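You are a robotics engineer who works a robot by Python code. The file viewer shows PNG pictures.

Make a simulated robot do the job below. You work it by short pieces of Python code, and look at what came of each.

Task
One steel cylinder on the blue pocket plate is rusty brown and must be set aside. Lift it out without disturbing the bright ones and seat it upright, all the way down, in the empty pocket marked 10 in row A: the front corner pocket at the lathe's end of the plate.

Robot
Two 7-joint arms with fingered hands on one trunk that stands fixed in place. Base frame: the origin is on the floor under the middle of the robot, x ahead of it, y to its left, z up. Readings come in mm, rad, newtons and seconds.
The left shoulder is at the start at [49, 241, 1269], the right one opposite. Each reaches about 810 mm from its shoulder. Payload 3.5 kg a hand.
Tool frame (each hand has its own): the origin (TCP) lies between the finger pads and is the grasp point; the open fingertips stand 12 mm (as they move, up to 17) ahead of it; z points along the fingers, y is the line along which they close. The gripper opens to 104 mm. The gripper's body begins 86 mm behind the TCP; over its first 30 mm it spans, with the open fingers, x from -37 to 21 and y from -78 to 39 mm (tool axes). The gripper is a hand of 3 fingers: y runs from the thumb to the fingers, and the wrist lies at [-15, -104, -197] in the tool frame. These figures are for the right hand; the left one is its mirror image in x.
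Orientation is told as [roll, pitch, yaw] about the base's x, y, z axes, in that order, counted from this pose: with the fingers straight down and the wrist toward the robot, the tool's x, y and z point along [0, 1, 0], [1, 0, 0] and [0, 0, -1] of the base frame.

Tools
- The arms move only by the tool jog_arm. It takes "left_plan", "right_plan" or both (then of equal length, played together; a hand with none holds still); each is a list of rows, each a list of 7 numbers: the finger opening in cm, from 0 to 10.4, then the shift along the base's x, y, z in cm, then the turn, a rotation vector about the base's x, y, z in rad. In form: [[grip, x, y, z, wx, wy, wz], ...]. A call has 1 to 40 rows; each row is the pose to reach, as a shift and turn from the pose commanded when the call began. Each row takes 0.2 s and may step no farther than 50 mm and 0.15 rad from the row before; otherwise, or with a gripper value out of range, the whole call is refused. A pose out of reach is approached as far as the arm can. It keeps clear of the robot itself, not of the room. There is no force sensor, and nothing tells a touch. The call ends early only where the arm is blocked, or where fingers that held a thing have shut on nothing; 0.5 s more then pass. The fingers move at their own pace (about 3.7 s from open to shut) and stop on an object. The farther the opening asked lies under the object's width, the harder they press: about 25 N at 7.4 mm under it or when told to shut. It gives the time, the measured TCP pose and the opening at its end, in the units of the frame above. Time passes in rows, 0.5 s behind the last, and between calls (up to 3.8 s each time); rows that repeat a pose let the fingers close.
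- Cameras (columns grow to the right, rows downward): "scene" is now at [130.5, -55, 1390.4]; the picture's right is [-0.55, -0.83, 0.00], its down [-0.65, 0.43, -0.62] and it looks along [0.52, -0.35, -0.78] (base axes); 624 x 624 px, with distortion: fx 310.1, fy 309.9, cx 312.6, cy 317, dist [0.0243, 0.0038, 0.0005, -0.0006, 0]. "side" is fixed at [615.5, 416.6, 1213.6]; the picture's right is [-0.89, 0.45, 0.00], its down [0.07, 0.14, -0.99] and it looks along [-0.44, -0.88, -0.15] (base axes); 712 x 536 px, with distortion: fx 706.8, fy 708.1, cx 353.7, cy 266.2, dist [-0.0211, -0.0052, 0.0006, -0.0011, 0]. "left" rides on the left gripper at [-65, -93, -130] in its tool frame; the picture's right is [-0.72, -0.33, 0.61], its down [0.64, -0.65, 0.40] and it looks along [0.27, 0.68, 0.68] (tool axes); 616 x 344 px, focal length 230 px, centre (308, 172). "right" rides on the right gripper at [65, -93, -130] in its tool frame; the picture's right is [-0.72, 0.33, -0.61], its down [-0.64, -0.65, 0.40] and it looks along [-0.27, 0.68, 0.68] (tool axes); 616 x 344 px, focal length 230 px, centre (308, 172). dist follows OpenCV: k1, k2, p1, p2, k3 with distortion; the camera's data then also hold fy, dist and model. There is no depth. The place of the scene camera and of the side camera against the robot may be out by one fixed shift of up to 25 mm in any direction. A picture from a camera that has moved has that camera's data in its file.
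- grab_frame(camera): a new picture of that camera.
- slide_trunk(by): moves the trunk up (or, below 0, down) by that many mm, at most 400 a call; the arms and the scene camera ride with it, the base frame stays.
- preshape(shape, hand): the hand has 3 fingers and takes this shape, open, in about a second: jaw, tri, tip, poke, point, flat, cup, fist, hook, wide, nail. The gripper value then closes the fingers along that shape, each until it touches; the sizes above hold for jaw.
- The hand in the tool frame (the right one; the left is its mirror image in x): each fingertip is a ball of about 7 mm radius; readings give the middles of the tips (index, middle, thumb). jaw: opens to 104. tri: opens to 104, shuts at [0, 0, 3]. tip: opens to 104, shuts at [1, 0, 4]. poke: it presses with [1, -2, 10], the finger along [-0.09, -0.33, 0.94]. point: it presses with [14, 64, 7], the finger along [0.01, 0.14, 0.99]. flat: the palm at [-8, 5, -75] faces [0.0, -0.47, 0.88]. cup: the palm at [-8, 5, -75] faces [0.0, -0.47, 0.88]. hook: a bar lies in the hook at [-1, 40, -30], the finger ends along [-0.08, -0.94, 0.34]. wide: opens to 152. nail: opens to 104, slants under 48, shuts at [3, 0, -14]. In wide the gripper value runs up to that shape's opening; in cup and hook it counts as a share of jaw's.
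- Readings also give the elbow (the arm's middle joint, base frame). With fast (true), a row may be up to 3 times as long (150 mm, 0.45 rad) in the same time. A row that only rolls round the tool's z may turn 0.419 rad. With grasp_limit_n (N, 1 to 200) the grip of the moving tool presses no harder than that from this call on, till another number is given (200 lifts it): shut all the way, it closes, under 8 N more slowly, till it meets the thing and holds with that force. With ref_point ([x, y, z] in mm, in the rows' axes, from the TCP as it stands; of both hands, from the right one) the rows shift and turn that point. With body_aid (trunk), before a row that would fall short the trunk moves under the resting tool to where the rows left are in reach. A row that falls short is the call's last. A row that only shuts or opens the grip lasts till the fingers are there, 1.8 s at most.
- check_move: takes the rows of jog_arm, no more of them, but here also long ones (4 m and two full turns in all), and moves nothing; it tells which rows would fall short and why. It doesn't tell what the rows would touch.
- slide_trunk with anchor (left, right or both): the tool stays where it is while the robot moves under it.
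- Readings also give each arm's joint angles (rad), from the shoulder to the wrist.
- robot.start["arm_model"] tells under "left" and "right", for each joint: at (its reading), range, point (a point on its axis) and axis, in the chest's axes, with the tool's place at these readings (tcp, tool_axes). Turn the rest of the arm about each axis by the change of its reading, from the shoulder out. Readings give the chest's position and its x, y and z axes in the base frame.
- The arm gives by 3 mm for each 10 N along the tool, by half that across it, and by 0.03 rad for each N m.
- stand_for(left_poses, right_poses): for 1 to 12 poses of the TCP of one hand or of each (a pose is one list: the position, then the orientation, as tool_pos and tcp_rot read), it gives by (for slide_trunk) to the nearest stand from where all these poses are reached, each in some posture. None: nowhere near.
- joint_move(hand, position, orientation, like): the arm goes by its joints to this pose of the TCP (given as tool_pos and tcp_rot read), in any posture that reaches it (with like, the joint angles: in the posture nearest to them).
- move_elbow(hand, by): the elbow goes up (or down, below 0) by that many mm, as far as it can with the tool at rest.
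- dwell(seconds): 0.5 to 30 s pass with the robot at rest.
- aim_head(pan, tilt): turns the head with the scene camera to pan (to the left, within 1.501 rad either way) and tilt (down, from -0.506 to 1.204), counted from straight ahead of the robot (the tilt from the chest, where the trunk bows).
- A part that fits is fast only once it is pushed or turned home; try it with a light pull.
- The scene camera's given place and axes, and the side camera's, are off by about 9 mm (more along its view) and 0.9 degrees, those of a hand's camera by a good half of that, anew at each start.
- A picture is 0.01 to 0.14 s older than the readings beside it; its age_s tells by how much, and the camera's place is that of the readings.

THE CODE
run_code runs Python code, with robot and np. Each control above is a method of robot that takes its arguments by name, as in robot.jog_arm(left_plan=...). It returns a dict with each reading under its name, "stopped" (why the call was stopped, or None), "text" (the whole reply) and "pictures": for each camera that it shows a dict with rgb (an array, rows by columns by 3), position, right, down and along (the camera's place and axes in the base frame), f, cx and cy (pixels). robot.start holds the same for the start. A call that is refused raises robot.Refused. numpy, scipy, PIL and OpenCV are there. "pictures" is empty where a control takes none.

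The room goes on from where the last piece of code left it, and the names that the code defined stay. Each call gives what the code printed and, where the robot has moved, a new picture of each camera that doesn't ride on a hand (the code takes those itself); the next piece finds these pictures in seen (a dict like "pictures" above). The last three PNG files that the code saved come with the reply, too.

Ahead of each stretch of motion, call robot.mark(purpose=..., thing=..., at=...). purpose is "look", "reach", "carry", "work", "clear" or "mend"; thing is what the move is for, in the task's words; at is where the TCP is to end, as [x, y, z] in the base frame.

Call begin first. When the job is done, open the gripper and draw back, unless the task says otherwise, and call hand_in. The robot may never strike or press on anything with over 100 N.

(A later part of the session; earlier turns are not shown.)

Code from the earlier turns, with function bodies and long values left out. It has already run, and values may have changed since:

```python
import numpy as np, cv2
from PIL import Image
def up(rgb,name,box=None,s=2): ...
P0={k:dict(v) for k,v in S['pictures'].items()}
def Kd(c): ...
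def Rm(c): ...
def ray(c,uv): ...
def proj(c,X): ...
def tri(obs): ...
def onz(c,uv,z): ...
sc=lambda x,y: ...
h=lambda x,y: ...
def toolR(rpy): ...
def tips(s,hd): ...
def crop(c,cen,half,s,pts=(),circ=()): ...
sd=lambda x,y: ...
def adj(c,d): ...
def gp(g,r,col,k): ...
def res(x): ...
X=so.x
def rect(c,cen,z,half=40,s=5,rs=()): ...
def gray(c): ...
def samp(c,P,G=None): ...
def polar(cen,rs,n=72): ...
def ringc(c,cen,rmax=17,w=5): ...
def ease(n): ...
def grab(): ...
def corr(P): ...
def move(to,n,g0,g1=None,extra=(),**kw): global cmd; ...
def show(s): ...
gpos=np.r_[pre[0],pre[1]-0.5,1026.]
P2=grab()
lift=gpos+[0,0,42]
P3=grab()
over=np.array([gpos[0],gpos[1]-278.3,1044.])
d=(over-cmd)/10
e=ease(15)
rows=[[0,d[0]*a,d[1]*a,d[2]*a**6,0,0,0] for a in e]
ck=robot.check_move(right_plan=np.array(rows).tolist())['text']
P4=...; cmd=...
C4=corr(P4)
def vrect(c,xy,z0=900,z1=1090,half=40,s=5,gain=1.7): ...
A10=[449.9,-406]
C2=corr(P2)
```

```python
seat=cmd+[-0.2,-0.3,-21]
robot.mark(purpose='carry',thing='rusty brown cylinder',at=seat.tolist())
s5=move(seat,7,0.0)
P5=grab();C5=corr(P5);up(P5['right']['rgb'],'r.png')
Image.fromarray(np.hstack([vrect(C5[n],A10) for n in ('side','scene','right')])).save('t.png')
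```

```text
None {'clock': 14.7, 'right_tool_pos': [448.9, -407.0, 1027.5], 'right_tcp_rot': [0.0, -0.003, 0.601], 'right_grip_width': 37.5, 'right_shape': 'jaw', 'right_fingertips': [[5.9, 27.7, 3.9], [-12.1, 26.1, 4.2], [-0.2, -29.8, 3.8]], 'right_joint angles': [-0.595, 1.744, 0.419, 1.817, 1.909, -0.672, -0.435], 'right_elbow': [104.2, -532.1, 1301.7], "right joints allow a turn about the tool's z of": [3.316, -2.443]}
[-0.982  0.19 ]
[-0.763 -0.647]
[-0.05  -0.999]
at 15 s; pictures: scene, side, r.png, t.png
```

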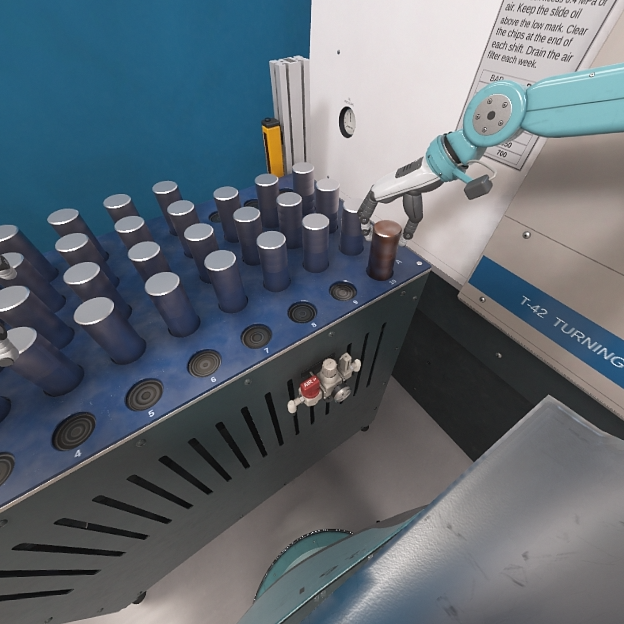

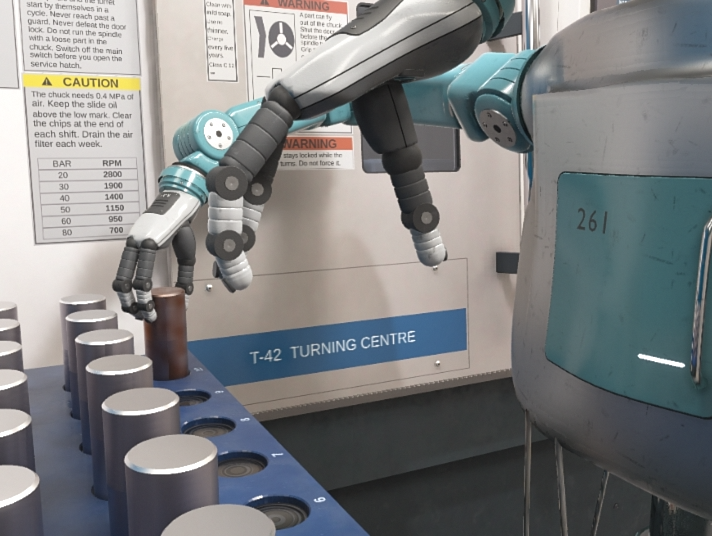

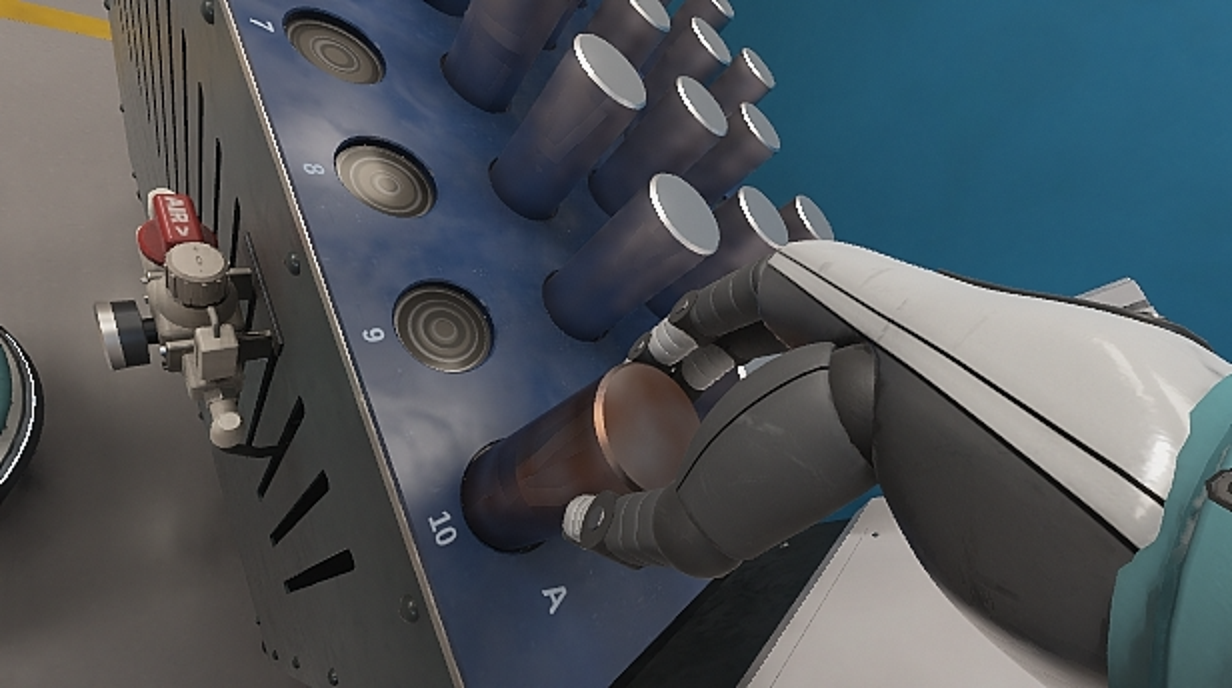

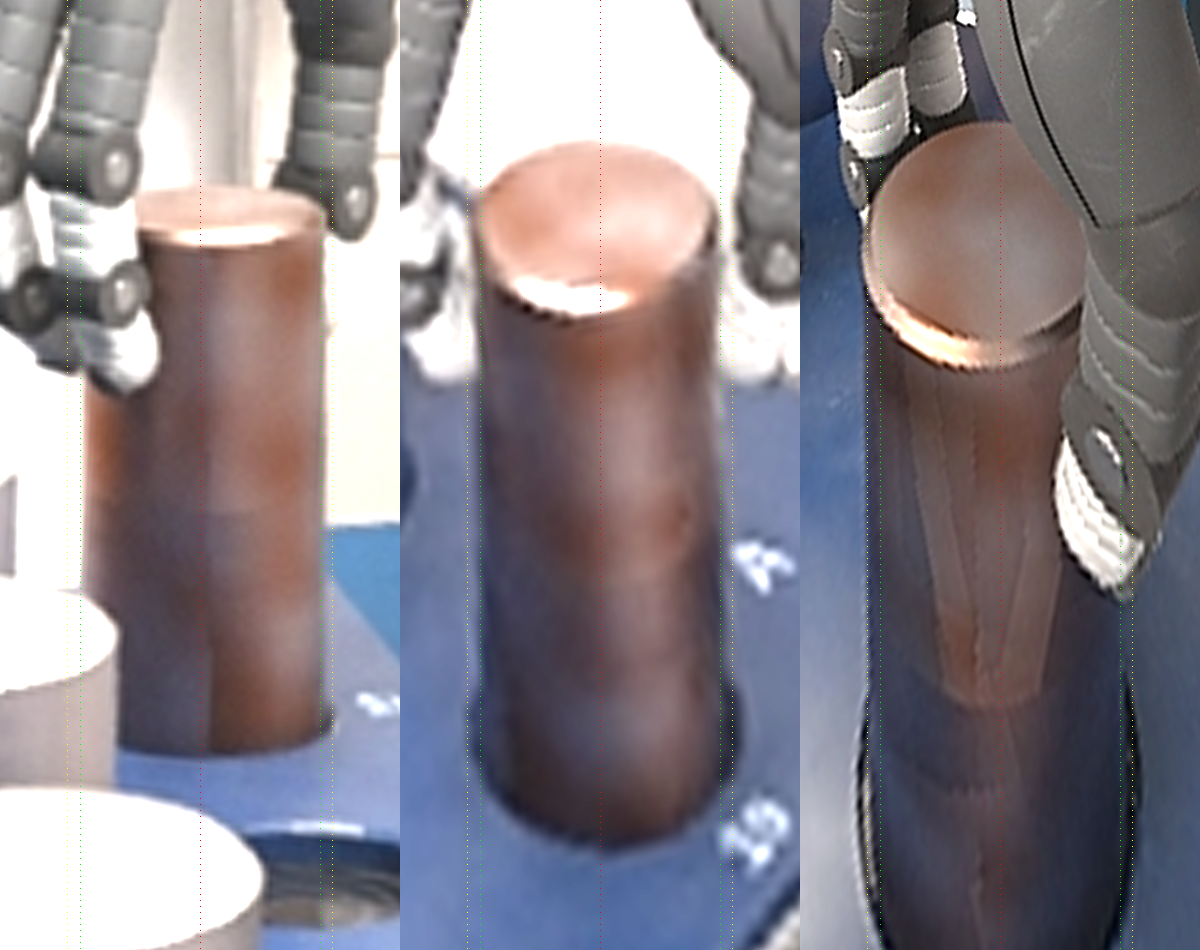

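```python
end=cmd+[-15,0,125]
robot.mark(purpose='clear',thing='rusty brown cylinder',at=end.tolist())
rows=[[7.0,0,0,0,0,0,0]]+[[7.0,-1.5*a**4,0,12.5*a,0,0,0] for a in ease(9)]
s6=robot.jog_arm(right_plan=np.array(rows).tolist());cmd=end;show(s6)
P6=grab();C6=corr(P6);up(P6['right']['rgb'],'r.png')
Image.fromarray(np.hstack([vrect(C6[n],A10) for n in ('side','scene','right')])).save('t.png')
a=np.asarray(P0['side']['rgb']).astype(float)[270:,:360];b=np.asarray(P6['side']['rgb']).astype(float)[270:,:360]
c=np.asarray(P0['scene']['rgb']).astype(float)[140:406,:450];d=np.asarray(P6['scene']['rgb']).astype(float)[140:406,:450]
up(np.clip(np.hstack([abs(a-b),abs(c-d)])*3,0,255),'d.png',s=1.7)
```

```text
None {'clock': 18.7, 'right_tool_pos': [434.3, -405.1, 1149.3], 'right_tcp_rot': [0.0, -0.001, 0.601], 'right_grip_width': 68.9, 'right_shape': 'jaw', 'right_fingertips': [[5.5, 42.2, 4.1], [-11.6, 41.7, 4.2], [-0.1, -43.9, 2.8]], 'right_joint angles': [-0.255, 1.676, 0.511, 1.845, 1.901, -1.089, -0.309], 'right_elbow': [87.6, -539.4, 1303.7], "right joints allow a turn about the tool's z of": [3.316, -2.618]}
[-0.982  0.19 ]
[-0.763 -0.646]
[-0.048 -0.999]
at 19 s; pictures: scene, side, r.png, t.png, d.png
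```

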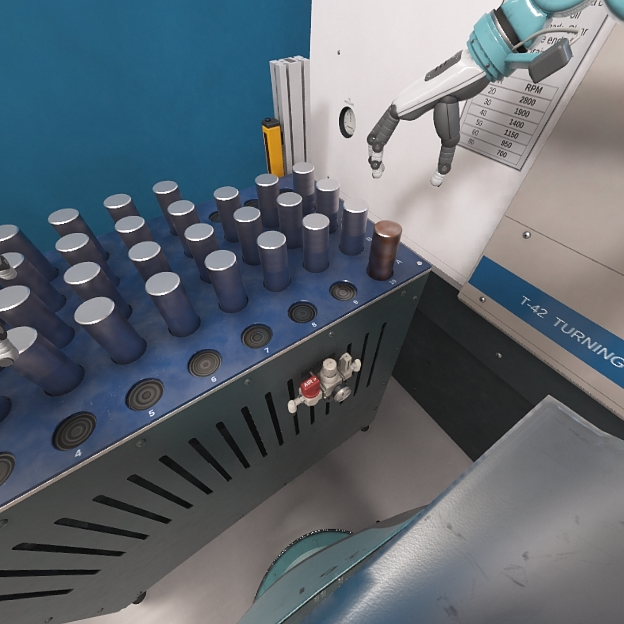

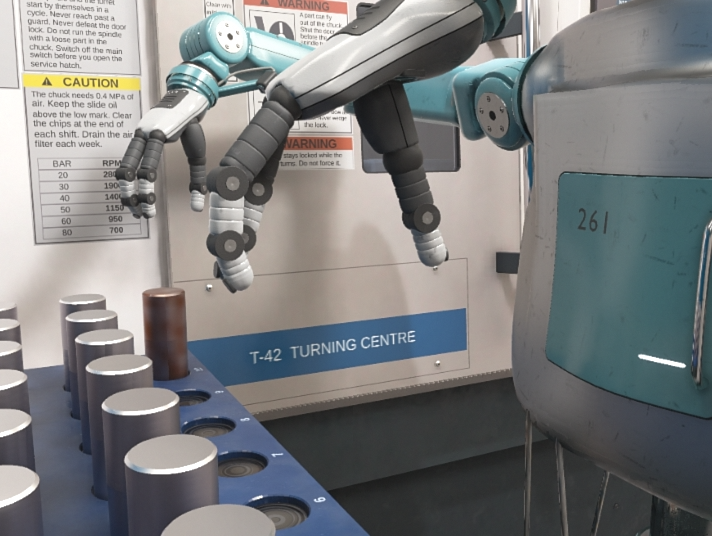

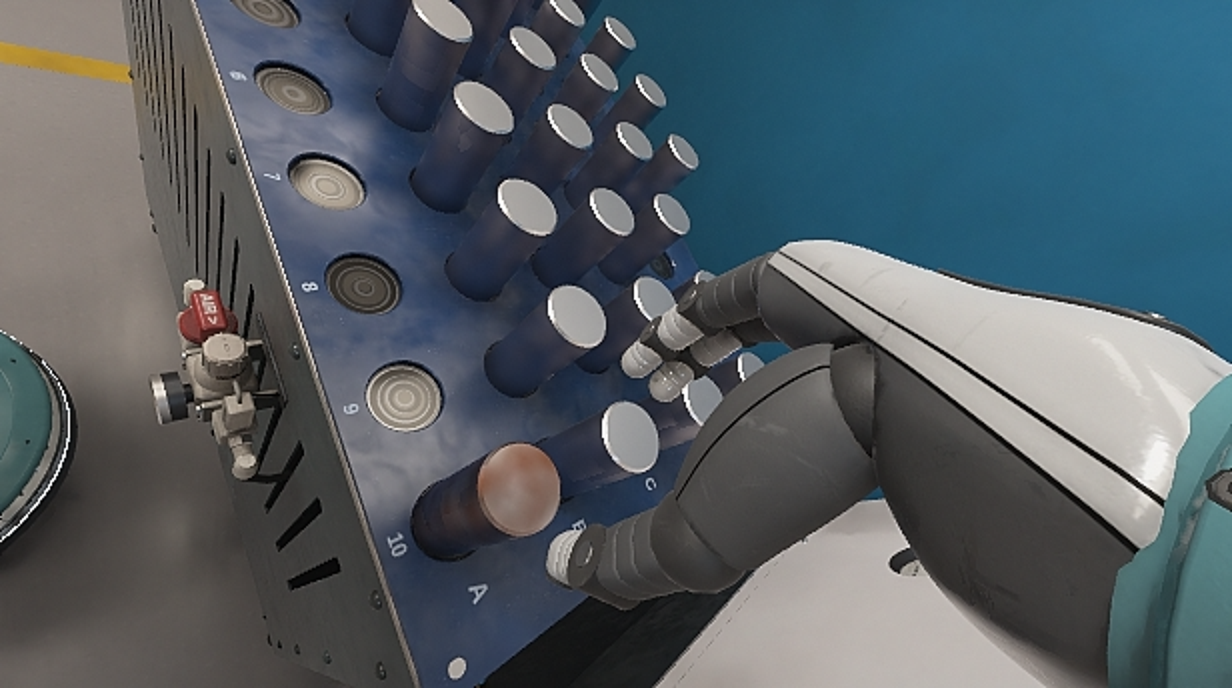

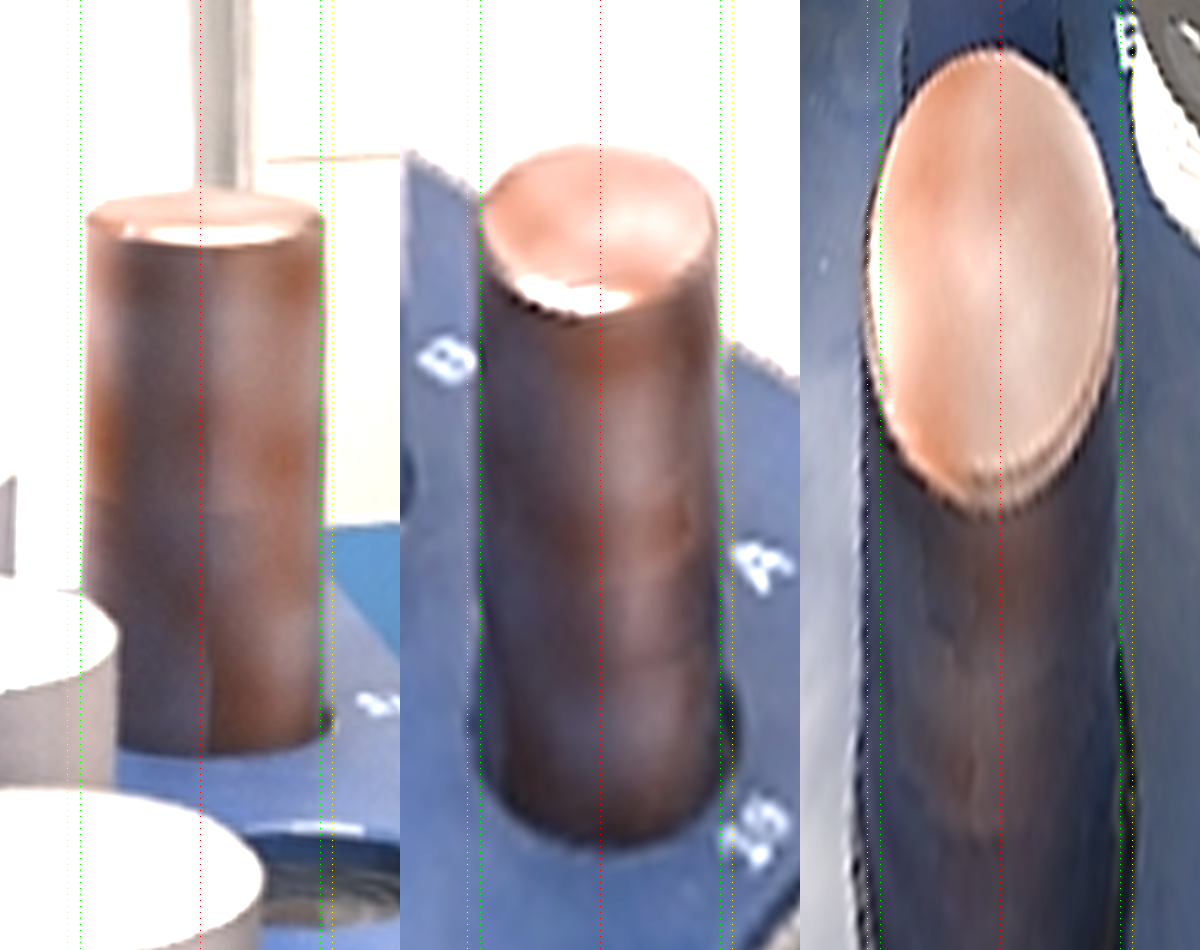

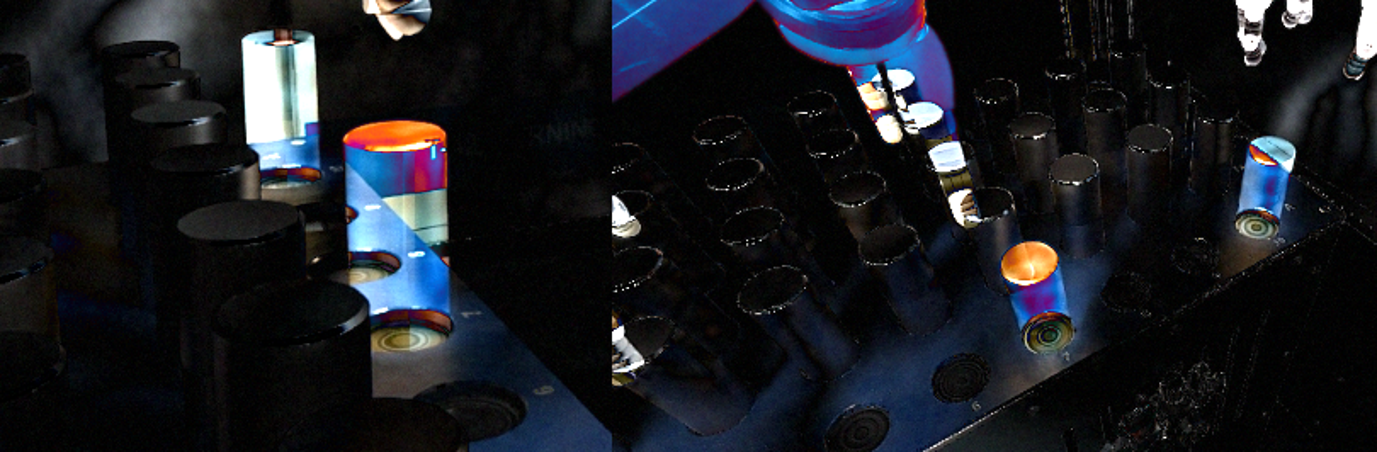

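Request:
hand_in()

```text
Handed in.
```

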